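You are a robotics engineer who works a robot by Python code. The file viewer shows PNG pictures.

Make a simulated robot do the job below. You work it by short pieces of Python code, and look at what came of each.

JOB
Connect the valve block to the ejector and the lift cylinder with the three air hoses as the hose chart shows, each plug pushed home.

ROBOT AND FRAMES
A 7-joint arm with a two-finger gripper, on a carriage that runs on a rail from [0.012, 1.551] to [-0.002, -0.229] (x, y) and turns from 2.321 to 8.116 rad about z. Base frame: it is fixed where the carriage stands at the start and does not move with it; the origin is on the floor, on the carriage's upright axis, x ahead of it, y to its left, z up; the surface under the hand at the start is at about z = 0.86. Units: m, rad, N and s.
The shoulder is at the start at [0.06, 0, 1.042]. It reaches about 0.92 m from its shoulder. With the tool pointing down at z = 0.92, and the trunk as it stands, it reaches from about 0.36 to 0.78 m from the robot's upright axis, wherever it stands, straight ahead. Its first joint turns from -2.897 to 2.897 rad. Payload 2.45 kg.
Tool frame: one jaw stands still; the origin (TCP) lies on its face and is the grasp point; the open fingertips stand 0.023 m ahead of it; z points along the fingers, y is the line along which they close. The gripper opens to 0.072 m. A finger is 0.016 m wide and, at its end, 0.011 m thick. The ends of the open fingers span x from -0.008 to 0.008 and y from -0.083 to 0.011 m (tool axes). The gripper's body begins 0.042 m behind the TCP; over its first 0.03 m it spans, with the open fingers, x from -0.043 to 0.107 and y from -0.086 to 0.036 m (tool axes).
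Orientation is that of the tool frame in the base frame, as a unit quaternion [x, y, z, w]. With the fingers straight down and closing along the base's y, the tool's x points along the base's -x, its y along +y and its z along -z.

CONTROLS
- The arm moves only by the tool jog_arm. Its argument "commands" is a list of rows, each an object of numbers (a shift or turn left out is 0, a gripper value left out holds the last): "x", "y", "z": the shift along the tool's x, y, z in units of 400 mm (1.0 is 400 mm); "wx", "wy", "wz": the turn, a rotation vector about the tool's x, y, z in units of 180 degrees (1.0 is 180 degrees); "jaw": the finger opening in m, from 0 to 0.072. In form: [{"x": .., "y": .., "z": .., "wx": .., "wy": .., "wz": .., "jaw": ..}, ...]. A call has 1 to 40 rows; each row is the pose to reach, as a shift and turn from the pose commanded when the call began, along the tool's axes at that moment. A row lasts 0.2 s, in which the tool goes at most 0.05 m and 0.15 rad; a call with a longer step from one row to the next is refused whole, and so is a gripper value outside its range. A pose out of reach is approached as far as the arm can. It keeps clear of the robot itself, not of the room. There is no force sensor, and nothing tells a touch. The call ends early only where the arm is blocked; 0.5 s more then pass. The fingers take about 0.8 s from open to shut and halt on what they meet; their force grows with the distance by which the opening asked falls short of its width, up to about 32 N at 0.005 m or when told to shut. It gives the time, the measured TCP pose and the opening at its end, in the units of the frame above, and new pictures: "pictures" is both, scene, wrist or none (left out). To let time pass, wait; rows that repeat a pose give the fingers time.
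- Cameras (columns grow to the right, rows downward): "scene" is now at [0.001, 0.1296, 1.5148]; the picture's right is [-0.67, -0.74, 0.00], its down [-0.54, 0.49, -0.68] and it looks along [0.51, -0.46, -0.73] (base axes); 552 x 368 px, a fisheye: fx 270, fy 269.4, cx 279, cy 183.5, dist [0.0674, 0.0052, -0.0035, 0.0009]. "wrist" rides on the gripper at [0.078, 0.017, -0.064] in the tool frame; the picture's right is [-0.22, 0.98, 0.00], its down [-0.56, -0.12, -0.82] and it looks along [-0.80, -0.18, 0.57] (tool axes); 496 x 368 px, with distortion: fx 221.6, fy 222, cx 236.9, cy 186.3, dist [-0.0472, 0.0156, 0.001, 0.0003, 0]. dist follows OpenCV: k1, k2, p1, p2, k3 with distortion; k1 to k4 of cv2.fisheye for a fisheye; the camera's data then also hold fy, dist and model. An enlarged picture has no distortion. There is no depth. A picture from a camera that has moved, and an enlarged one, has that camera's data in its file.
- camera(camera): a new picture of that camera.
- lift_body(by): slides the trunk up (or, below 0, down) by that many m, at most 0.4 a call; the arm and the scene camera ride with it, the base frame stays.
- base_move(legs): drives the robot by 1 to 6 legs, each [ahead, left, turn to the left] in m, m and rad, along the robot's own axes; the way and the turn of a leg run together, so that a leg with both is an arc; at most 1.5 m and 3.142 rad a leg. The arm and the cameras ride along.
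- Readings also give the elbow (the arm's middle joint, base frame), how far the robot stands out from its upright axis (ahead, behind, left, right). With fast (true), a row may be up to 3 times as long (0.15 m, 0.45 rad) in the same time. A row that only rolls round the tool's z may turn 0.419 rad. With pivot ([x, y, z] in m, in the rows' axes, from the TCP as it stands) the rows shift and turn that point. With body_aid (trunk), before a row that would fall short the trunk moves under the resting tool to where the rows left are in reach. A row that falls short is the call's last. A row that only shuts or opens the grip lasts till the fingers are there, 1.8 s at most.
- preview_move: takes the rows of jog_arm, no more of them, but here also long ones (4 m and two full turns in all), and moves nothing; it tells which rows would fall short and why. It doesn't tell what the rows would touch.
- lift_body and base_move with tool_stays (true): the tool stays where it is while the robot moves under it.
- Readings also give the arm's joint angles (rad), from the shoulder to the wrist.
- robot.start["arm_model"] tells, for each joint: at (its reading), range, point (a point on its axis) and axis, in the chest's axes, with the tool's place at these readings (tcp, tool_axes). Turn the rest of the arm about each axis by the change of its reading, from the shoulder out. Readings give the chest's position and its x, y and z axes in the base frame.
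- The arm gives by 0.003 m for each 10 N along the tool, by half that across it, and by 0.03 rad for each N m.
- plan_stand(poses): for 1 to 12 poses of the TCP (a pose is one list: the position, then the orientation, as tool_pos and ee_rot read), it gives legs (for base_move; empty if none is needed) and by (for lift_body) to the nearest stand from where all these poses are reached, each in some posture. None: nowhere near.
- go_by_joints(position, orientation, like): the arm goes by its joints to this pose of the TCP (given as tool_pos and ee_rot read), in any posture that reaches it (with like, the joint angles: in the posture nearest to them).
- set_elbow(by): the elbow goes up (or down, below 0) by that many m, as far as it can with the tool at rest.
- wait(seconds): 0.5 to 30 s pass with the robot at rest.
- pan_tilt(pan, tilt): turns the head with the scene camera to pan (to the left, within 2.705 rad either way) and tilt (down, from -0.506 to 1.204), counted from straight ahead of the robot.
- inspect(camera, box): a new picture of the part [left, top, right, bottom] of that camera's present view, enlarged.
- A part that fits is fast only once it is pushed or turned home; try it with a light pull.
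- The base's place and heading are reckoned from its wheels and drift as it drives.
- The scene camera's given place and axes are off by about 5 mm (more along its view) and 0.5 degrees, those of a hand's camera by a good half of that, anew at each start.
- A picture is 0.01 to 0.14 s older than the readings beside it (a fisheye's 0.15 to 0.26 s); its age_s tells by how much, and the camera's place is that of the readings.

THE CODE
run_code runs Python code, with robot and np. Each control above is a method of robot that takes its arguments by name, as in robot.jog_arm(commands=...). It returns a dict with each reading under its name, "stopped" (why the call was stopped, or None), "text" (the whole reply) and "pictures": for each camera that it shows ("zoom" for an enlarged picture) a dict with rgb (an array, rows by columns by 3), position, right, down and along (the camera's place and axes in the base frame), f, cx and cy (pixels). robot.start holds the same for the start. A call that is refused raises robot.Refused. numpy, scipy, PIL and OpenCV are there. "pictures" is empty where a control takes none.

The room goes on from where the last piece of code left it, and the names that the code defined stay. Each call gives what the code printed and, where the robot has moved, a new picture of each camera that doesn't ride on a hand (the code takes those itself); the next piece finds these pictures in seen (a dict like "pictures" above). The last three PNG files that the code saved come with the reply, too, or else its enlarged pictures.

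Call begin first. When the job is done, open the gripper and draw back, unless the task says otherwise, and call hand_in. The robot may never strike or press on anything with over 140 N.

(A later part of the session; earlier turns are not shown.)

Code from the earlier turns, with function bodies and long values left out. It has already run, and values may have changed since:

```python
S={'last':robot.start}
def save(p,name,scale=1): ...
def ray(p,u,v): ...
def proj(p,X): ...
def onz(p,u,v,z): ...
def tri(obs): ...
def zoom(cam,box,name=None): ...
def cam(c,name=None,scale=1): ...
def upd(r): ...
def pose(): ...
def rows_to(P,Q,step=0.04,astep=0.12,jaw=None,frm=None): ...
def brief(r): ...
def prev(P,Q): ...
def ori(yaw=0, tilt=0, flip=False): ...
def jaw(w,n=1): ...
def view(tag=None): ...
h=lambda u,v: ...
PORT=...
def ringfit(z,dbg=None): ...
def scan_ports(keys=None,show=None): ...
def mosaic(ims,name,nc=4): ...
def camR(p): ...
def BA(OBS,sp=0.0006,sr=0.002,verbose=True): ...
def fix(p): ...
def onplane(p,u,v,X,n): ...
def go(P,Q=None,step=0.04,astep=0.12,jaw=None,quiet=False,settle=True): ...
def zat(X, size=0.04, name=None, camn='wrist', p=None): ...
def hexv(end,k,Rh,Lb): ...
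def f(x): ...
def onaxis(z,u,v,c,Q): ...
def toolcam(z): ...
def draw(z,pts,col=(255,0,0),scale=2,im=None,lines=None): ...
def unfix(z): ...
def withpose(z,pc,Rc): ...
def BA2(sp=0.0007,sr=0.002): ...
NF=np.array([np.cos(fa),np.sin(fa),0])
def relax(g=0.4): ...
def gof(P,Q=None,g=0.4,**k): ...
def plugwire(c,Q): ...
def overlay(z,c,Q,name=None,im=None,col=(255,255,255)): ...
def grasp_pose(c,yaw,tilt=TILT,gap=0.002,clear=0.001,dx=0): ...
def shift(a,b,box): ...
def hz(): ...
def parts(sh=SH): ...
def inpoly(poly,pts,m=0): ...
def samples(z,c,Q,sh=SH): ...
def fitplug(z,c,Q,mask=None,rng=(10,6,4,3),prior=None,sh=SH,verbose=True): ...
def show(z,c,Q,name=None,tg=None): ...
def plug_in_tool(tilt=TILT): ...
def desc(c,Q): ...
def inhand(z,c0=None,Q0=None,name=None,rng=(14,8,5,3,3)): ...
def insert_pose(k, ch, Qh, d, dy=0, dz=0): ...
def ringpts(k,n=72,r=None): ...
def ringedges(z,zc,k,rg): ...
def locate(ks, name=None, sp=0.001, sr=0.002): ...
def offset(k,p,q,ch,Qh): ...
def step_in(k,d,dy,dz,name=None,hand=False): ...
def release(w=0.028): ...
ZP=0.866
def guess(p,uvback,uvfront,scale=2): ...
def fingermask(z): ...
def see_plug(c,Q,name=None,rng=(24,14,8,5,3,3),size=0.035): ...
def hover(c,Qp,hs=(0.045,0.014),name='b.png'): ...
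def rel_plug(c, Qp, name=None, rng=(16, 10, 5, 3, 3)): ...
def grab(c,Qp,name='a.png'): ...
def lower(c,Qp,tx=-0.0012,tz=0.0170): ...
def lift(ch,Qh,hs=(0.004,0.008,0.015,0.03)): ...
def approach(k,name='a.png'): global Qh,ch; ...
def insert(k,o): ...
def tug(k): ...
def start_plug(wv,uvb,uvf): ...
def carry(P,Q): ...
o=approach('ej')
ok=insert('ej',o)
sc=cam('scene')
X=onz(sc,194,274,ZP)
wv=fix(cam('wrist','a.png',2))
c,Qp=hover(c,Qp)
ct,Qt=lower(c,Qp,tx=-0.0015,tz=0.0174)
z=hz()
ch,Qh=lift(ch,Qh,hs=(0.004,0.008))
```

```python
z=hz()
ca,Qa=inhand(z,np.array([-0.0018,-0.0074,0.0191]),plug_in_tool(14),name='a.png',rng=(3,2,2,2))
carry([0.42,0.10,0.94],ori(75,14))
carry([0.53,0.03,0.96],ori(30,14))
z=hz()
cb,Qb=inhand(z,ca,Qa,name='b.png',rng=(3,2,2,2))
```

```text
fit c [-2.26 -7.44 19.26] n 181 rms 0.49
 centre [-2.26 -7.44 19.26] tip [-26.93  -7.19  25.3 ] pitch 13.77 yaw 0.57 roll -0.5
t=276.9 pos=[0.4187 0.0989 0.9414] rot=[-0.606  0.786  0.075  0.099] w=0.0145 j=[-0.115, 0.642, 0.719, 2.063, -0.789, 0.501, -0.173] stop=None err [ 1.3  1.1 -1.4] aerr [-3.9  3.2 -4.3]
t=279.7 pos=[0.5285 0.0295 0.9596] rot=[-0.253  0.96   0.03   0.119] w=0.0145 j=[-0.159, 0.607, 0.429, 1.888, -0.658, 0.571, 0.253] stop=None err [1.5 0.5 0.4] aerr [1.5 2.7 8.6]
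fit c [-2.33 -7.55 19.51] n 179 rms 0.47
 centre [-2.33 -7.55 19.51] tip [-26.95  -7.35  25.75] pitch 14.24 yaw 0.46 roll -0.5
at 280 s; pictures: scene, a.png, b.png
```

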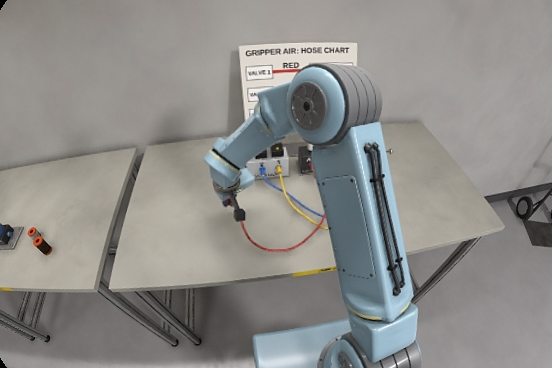

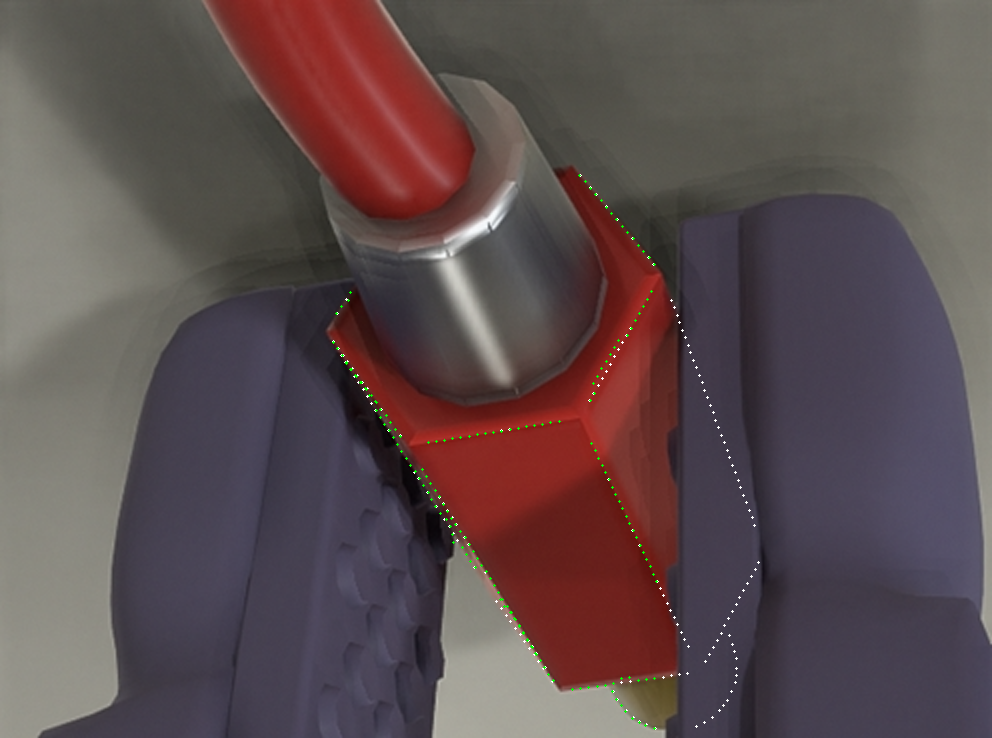

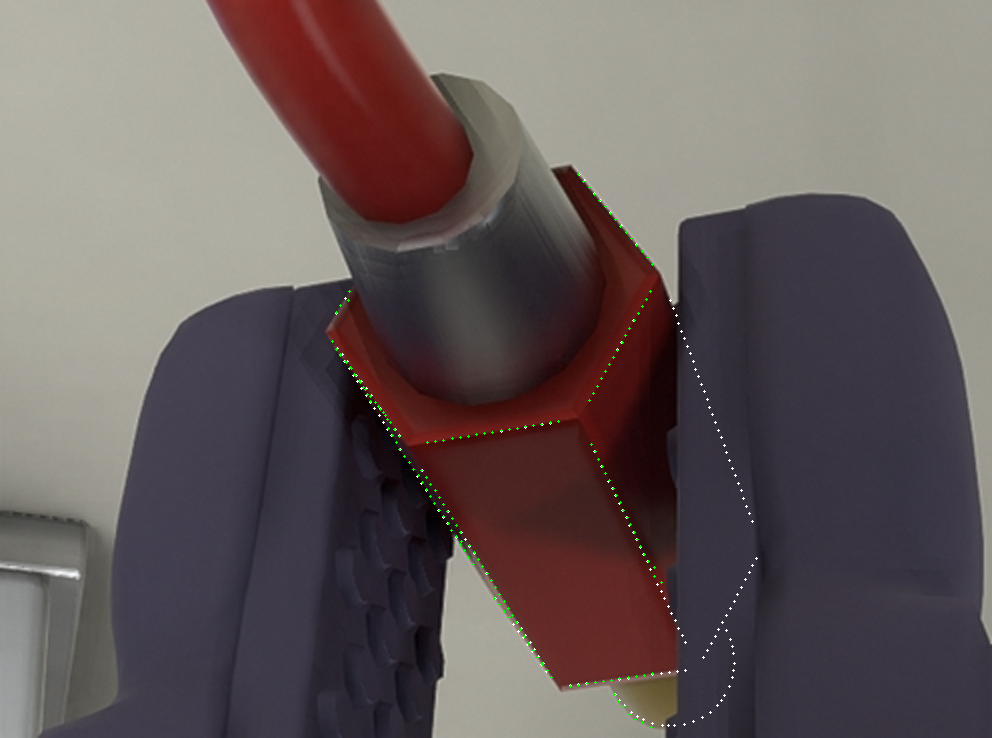

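```python
_inhand=inhand
def inhand(z,c0=None,Q0=None,name=None,rng=None): return _inhand(z,c0,Q0,name,rng=(3,2,2,2))
ch,Qh=ca,Qa
carry([0.60,-0.015,0.95],ori(3,14))
o=approach('v1'); cam('wrist','b.png',2);
```

```text
t=281.9 pos=[ 0.6008 -0.014   0.9494] rot=[-0.026  0.992  0.005  0.12 ] w=0.0145 j=[-0.206, 0.689, 0.244, 1.705, -0.604, 0.66, 0.499] stop=None err [-0.8 -1.   0.6] aerr [-3.5 -3.7 -0.5]
t=282.9 pos=[ 0.6247 -0.0219  0.929 ] rot=[ 0.004  0.993 -0.001  0.12 ] w=0.0145 j=[-0.209, 0.763, 0.213, 1.623, -0.602, 0.674, 0.518] stop=None err [0.3 0.6 1. ] aerr [1.  0.2 1.4]
fit c [-2.26 -7.52 19.45] n 178 rms 0.53
 centre [-2.26 -7.52 19.45] tip [-26.87  -7.27  25.72] pitch 14.29 yaw 0.56 roll -0.5
t=283.8 pos=[ 0.6426 -0.0216  0.9307] rot=[ 0.003  0.992 -0.001  0.124] w=0.0145 j=[-0.195, 0.791, 0.232, 1.557, -0.628, 0.714, 0.503] stop=None err [-0.8  0.3 -0.6] aerr [ 1.2 -0.7 -0.6]
t=284.6 pos=[ 0.6467 -0.0209  0.9312] rot=[ 0.003  0.992 -0.001  0.124] w=0.0145 j=[-0.192, 0.799, 0.234, 1.541, -0.628, 0.721, 0.494] stop=None err [ 1.1 -0.4 -1.1] aerr [ 1.2 -0.7 -0.6]
 locate [('v1', 21), ('v2', 29), ('v3', 49)] corr [-0.   0.7 -1.1 -1.4 -0.5 -0.8] sd [0.24 0.07 0.14]
 v1: shoulder gap 23.3  tip dy 1.05 dz -0.18  axis yaw 0.49 pitch 0.01
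at 285 s; pictures: scene, a.png, b.png
```

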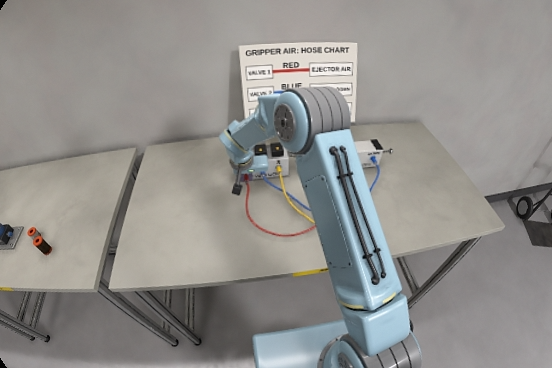

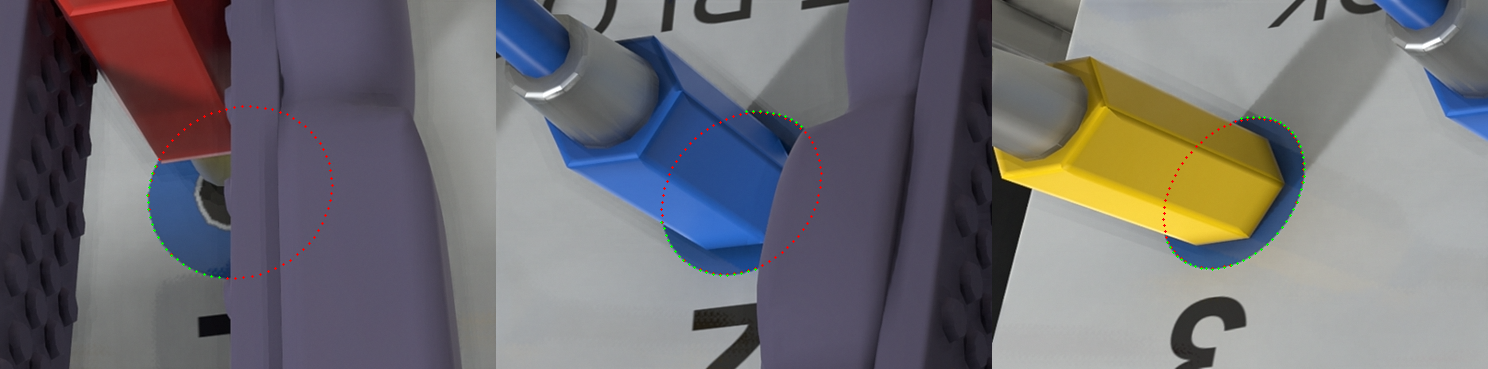

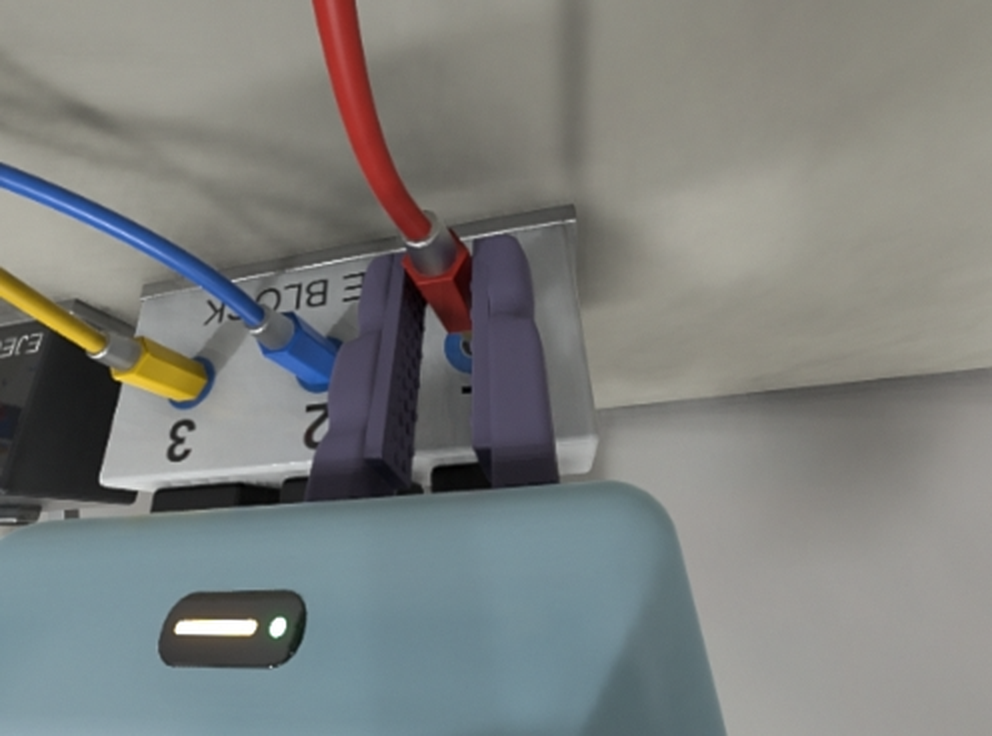

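```python
ok=insert('v1',o)
if ok: tug('v1')
```

```text
t=285.6 pos=[ 0.6511 -0.0214  0.928 ] rot=[ 0.004  0.992 -0.001  0.124] w=0.0145 j=[-0.188, 0.806, 0.236, 1.527, -0.628, 0.731, 0.483] stop=None err [ 0.2 -0.8  2.5] aerr [ 1.  -0.7  1.4]
 locate [('v1', 21), ('v2', 33), ('v3', 49)] corr [ 0.3  0.3  0.8 -1.5 -0.9 -0.6] sd [0.23 0.07 0.13]
 v1: shoulder gap 19.4  tip dy 0.24 dz 0.05  axis yaw 0.41 pitch 0.05
t=286.5 pos=[ 0.6583 -0.0218  0.9299] rot=[ 0.004  0.992 -0.001  0.123] w=0.0145 j=[-0.185, 0.822, 0.237, 1.492, -0.628, 0.754, 0.463] stop=None err [ 0.5 -0.5  0.6] aerr [ 1.  -2.7  1.4]
 locate [('v1', 21), ('v2', 52), ('v3', 49)] corr [ 0.2  0.3 -1.2 -2.3 -0.2  0.2] sd [0.25 0.08 0.14]
fit c [-2.27 -7.55 19.49] n 178 rms 0.46
 centre [-2.27 -7.55 19.49] tip [-26.88  -7.39  25.78] pitch 14.35 yaw 0.36 roll -0.4
 v1: shoulder gap 11.3  tip dy -0.59 dz -1.05  axis yaw 0.29 pitch -0.13
t=287.3 pos=[ 0.6622 -0.0228  0.9296] rot=[ 0.005  0.993 -0.001  0.121] w=0.0145 j=[-0.182, 0.834, 0.241, 1.468, -0.628, 0.773, 0.447] stop=None err [2.6 0.5 0.9] aerr [ 0.7 -6.9  3.3]
 locate [('v1', 22), ('v2', 52), ('v3', 49)] corr [ 0.8  1.4 -0.4 -1.5 -0.4  0.4] sd [0.24 0.08 0.14]
fit c [-2.25 -7.44 19.22] n 178 rms 0.44
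 centre [-2.25 -7.44 19.22] tip [-26.93  -7.18  25.22] pitch 13.66 yaw 0.6 roll -0.5
 v1: shoulder gap 6.8  tip dy -0.23 dz -0.38  axis yaw 0.41 pitch 0.27
t=288.0 pos=[ 0.666  -0.0209  0.9303] rot=[ 0.006  0.993 -0.003  0.118] w=0.0145 j=[-0.182, 0.843, 0.243, 1.447, -0.627, 0.792, 0.433] stop=None err [ 3.8 -1.4  0.2] aerr [  4.4 -12.9   5.8]
 locate [('v1', 22), ('v2', 52), ('v3', 49)] corr [ 0.6 -0.1 -1.  -0.5 -0.4 -0. ] sd [0.24 0.09 0.14]
fit c [-2.19 -7.44 19.17] n 173 rms 0.41
 centre [-2.19 -7.44 19.17] tip [-26.87  -7.27  25.16] pitch 13.65 yaw 0.38 roll -0.6
 v1: shoulder gap 3.8  tip dy -0.34 dz -0.50  axis yaw 0.00 pitch -0.06
t=288.7 pos=[ 0.6683 -0.0217  0.9299] rot=[ 0.006  0.993 -0.003  0.118] w=0.0145 j=[-0.182, 0.848, 0.243, 1.436, -0.628, 0.799, 0.428] stop=None err [ 4.5 -0.7  0.6] aerr [  4.4 -12.9   5.8]
 locate [('v1', 16), ('v2', 52), ('v3', 49)] corr [ 0.7  0.2 -0.3 -2.1 -0.2 -1.1] sd [0.24 0.09 0.14]
fit c [-2.12 -7.43 19.13] n 167 rms 0.43
 centre [-2.12 -7.43 19.13] tip [-26.8   -7.31  25.15] pitch 13.71 yaw 0.26 roll -0.6
 v1: shoulder gap 1.4  tip dy -0.45 dz -0.60  axis yaw -0.17 pitch -0.07
t=289.2 pos=[ 0.6698 -0.0224  0.9308] rot=[ 0.005  0.993 -0.002  0.118] w=0.0145 j=[-0.178, 0.852, 0.244, 1.428, -0.627, 0.803, 0.421] stop=None err [ 5.   0.  -0.3] aerr [  2.7 -12.9   3.6]
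 locate [('v1', 9), ('v2', 52), ('v3', 49)] corr [ 1.1  0.7 -1.5 -2.2 -0.3 -1.3] sd [0.24 0.09 0.14]
fit c [-2.09 -7.41 19.11] n 173 rms 0.46
 centre [-2.09 -7.41 19.11] tip [-26.76  -7.29  25.15] pitch 13.76 yaw 0.26 roll -0.6
 v1: shoulder gap -0.9  tip dy -0.62 dz -0.72  axis yaw -0.06 pitch -0.16
t=289.7 pos=[ 0.6699 -0.0224  0.9308] rot=[ 0.006  0.993 -0.002  0.117] w=0.0145 j=[-0.178, 0.855, 0.244, 1.422, -0.627, 0.81, 0.417] stop=None err [ 6.9  0.  -0.3] aerr [  2.4 -14.9   5.6]
 locate [('v1', 6), ('v2', 52), ('v3', 49)] corr [ 0.8  0.1 -1.5 -2.6 -0.4 -1.8] sd [0.24 0.09 0.14]
fit c [-2.09 -7.43 19.14] n 172 rms 0.45
 centre [-2.09 -7.43 19.14] tip [-26.76  -7.33  25.21] pitch 13.82 yaw 0.23 roll -0.6
 v1: shoulder gap -1.2  tip dy -0.73 dz -0.90  axis yaw -0.19 pitch -0.34
HOME
t=290.4 pos=[ 0.6697 -0.0226  0.9305] rot=[0.003 0.993 0.    0.122] w=0.0145 j=[-0.18, 0.846, 0.243, 1.438, -0.627, 0.785, 0.428] stop=None err [ 1.1  0.3 -0. ] aerr [-0.8 -5.  -0.9]
 locate [('v1', 12), ('v2', 52), ('v3', 49)] corr [ 1.1  0.  -0.9 -3.3 -0.3 -0.9] sd [0.24 0.09 0.14]
 v1: shoulder gap -1.2  tip dy -0.55 dz -1.17  axis yaw 0.53 pitch -0.20
t=291.1 pos=[ 0.6694 -0.0227  0.9304] rot=[0.001 0.992 0.    0.126] w=0.0145 j=[-0.18, 0.841, 0.241, 1.449, -0.627, 0.771, 0.433] stop=None err [-2.1  0.4  0.1] aerr [-0.2  3.2 -4.8]
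 locate [('v1', 13), ('v2', 52), ('v3', 49)] corr [ 0.9  0.4 -0.9 -2.3 -0.3 -1.5] sd [0.24 0.09 0.13]
fit c [-2.09 -7.38 19.11] n 169 rms 0.45
 centre [-2.09 -7.38 19.11] tip [-26.76  -7.27  25.16] pitch 13.77 yaw 0.26 roll -0.6
 v1: shoulder gap -0.6  tip dy -0.40 dz -0.45  axis yaw 0.47 pitch 0.73
t=291.8 pos=[ 0.6693 -0.0226  0.9306] rot=[ 0.004  0.992 -0.002  0.122] w=0.0145 j=[-0.18, 0.848, 0.241, 1.438, -0.627, 0.787, 0.426] stop=None err [ 2.5  0.3 -0.1] aerr [ 3.  -4.7  1.6]
 locate [('v1', 10), ('v2', 52), ('v3', 49)] corr [ 1.4  0.8 -1.3 -2.1 -0.1 -1.1] sd [0.24 0.09 0.14]
 v1: shoulder gap -1.0  tip dy -0.61 dz -1.17  axis yaw 0.41 pitch -0.24
t=292.3 pos=[ 0.6693 -0.0226  0.9305] rot=[ 0.004  0.992 -0.001  0.123] w=0.0145 j=[-0.18, 0.846, 0.241, 1.442, -0.625, 0.784, 0.428] stop=None err [ 0.8  0.3 -0. ] aerr [ 1.  -2.7  1.4]
 locate [('v1', 15), ('v2', 52), ('v3', 49)] corr [ 1.5  0.3 -1.3 -2.7 -0.1  0.1] sd [0.24 0.09 0.13]
 v1: shoulder gap -0.8  tip dy -0.50 dz -1.11  axis yaw 0.52 pitch -0.17
at 292 s; pictures: scene, a.png, b.png
```

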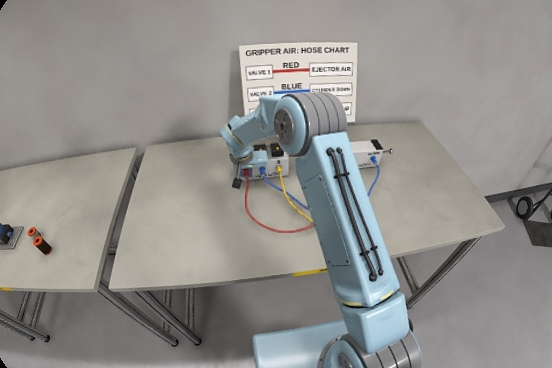

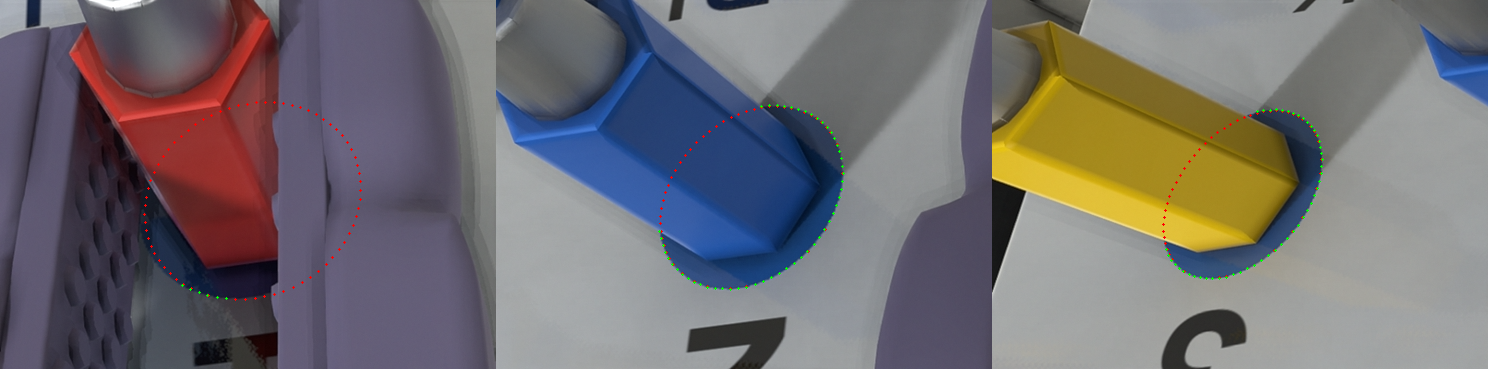

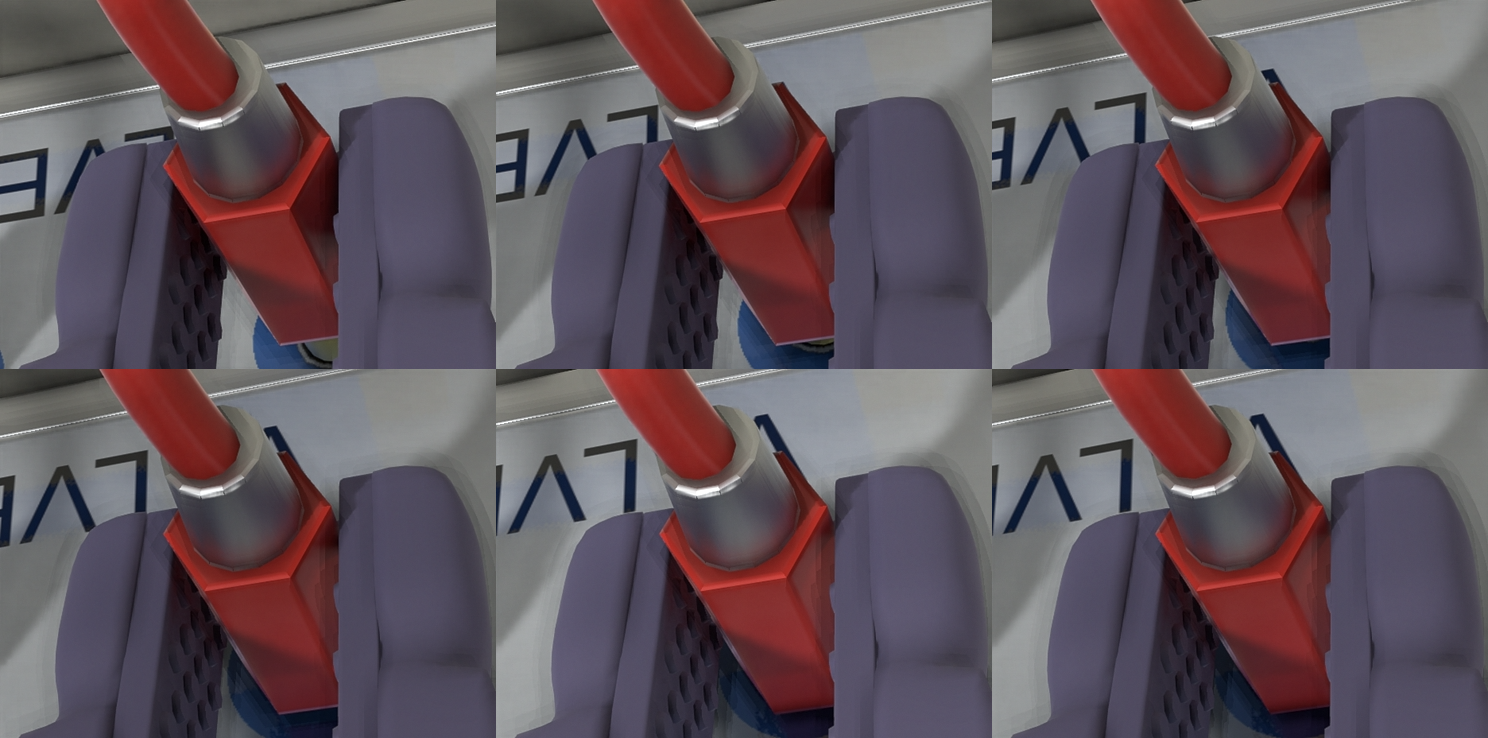

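```python
release(0.025)
gof([0.61,-0.01,1.03],ori(-30,5))
ims=[];FIN={}
for ks,y in [(['v1','v2'],-0.025),(['v3'],-0.11),(['ej'],-0.225),(['up'],-0.335),(['dn'],-0.455)]:
    r=gof([0.652,y,1.01],ori(-90,0))
    for k in ks:
        z=zat(PORT[k]-NF*0.01,0.03); FIN[k]=z; ims.append(z['rgb'])
mosaic(ims,'a.png',3)
```

```text
t=293.1 pos=[ 0.6698 -0.0215  0.9304] rot=[0.003 0.992 0.    0.123] w=0.0244 j=[-0.178, 0.845, 0.244, 1.442, -0.625, 0.784, 0.424] stop=None
t=295.4 pos=[ 0.6377 -0.0177  0.9796] rot=[ 0.003  0.992 -0.001  0.123] w=0.0244 j=[-0.188, 0.714, 0.251, 1.541, -0.609, 0.822, 0.428] stop=None err [ 0.1 -0.6 -0.7] aerr [ 1.2 -2.7 -0.6]
t=296.9 pos=[ 0.6098 -0.0092  1.0288] rot=[ 0.26   0.965 -0.012  0.041] w=0.0244 j=[-0.279, 0.661, 0.152, 1.44, -0.517, 1.178, 0.702] stop=None err [ 0.2 -0.8  1.2] aerr [ 0.7 -2.5  2.8]
t=299.2 pos=[ 0.6507 -0.025   1.0113] rot=[0.709 0.706 0.    0.001] w=0.0244 j=[-0.337, 0.784, -0.058, 1.246, -0.323, 1.309, 1.482] stop=None err [ 1.3  0.  -1.3] aerr [1.4 1.4 4.2]
t=300.4 pos=[ 0.6522 -0.1086  1.0106] rot=[0.707 0.707 0.001 0.001] w=0.0244 j=[-0.19, 0.737, -0.035, 1.346, -0.318, 1.241, 1.375] stop=None err [-0.2 -1.4 -0.6] aerr [-0.   2.8  0. ]
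t=301.4 pos=[ 0.6508 -0.228   1.0098] rot=[0.707 0.707 0.001 0.001] w=0.0244 j=[0.0, 0.714, -0.049, 1.393, -0.295, 1.213, 1.178] stop=None err [1.2 3.  0.2] aerr [-0.   2.8  0. ]
t=302.7 pos=[ 0.651  -0.3347  1.01  ] rot=[0.707 0.707 0.001 0.001] w=0.0244 j=[0.169, 0.747, -0.065, 1.326, -0.298, 1.255, 0.981] stop=None err [ 1.  -0.3  0. ] aerr [-0.   2.8  0. ]
t=304.0 pos=[ 0.6534 -0.4546  1.0089] rot=[0.707 0.707 0.001 0.001] w=0.0244 j=[0.365, 0.848, -0.047, 1.122, -0.353, 1.382, 0.764] stop=None err [-1.4 -0.4  1.1] aerr [-0.   2.8  0. ]
at 304 s; pictures: scene, a.png
```

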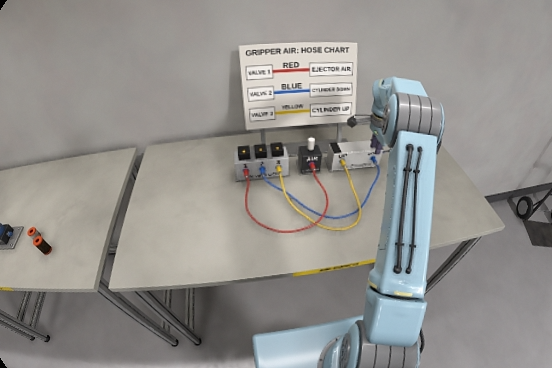

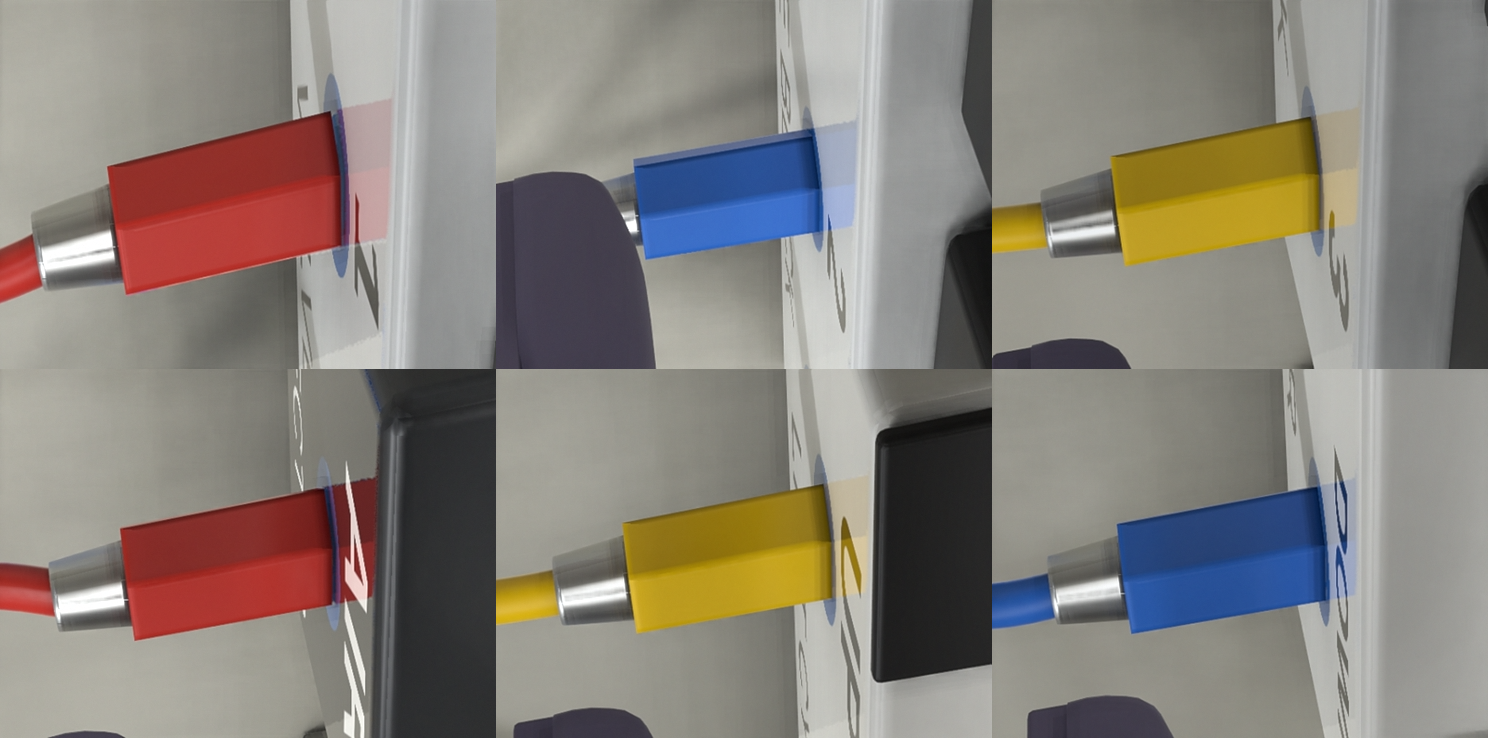

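```python
gof([0.58,-0.47,1.10],ori(-60,0))
gof([0.43,-0.50,1.22],ori(-20,0))
jaw(0.072)
upd(robot.wait(seconds=3))
save(zoom('scene',[215,30,415,250]),'a.png',2)
```

```text
t=305.5 pos=[ 0.581  -0.4706  1.1005] rot=[ 0.498  0.867 -0.002 -0.002] w=0.0244 j=[0.492, 0.618, 0.058, 1.283, -0.466, 1.478, 0.18] stop=None err [-1.   0.6 -0.5] aerr [ 1.5 -5.5 -4.4]
t=307.5 pos=[ 0.4337 -0.4998  1.2194] rot=[0.172 0.985 0.    0.001] w=0.0244 j=[0.77, 0.276, 0.148, 1.477, -0.541, 1.663, -0.777] stop=None err [-3.7 -0.2  0.6] aerr [ 0.3  2.  -3.3]
t=308.3 pos=[ 0.4336 -0.4998  1.2194] rot=[0.172 0.985 0.    0.001] w=0.0718 j=[0.77, 0.276, 0.148, 1.477, -0.541, 1.663, -0.777] stop=None
at 311 s; pictures: scene, a.png
```

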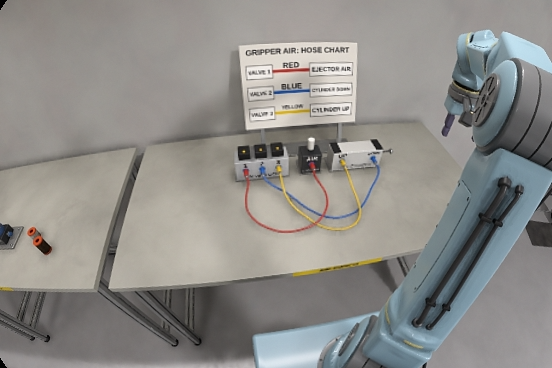

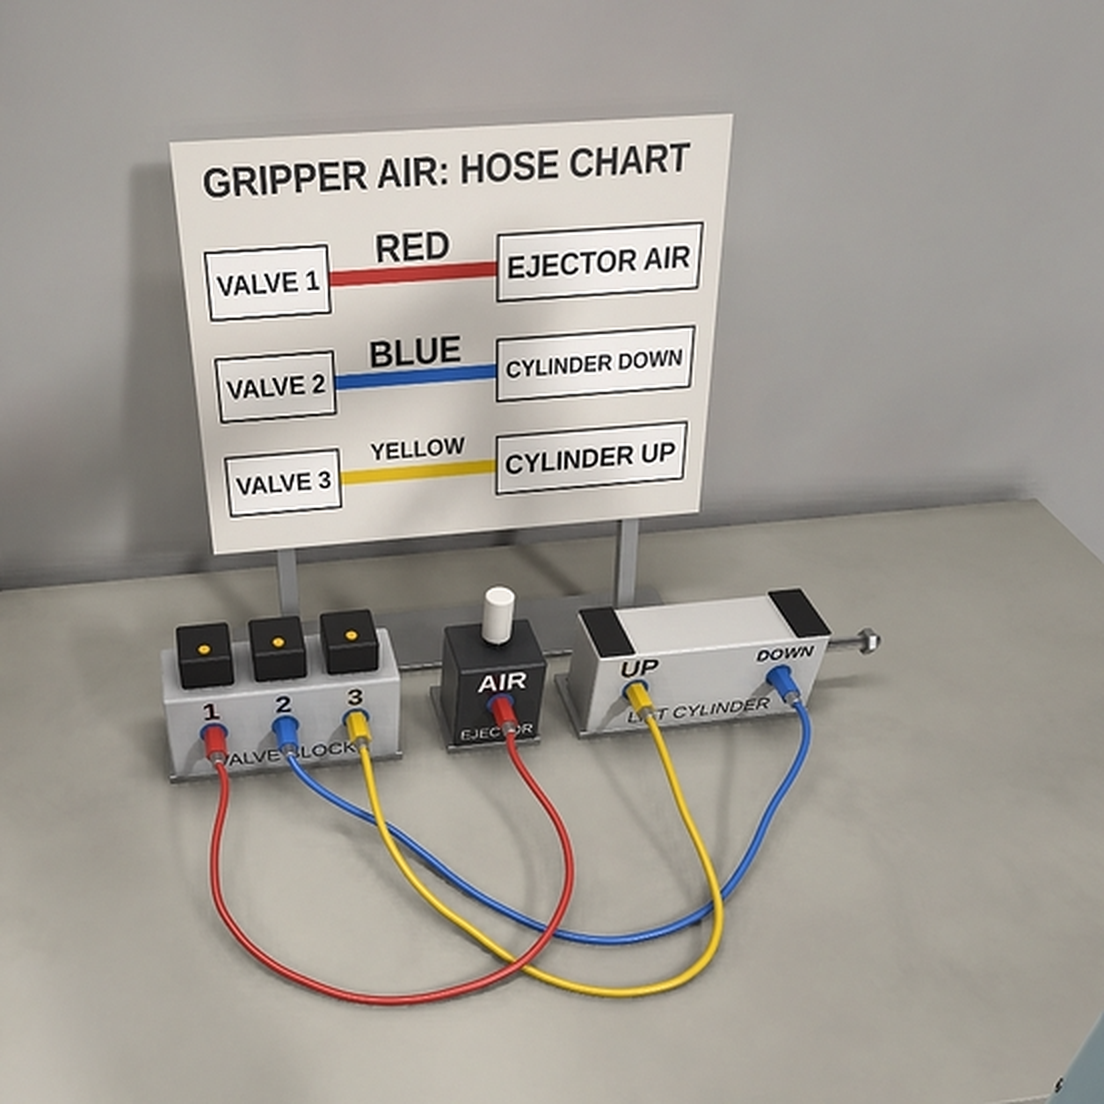

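Request:
hand_in()

```text
Handed in.
```

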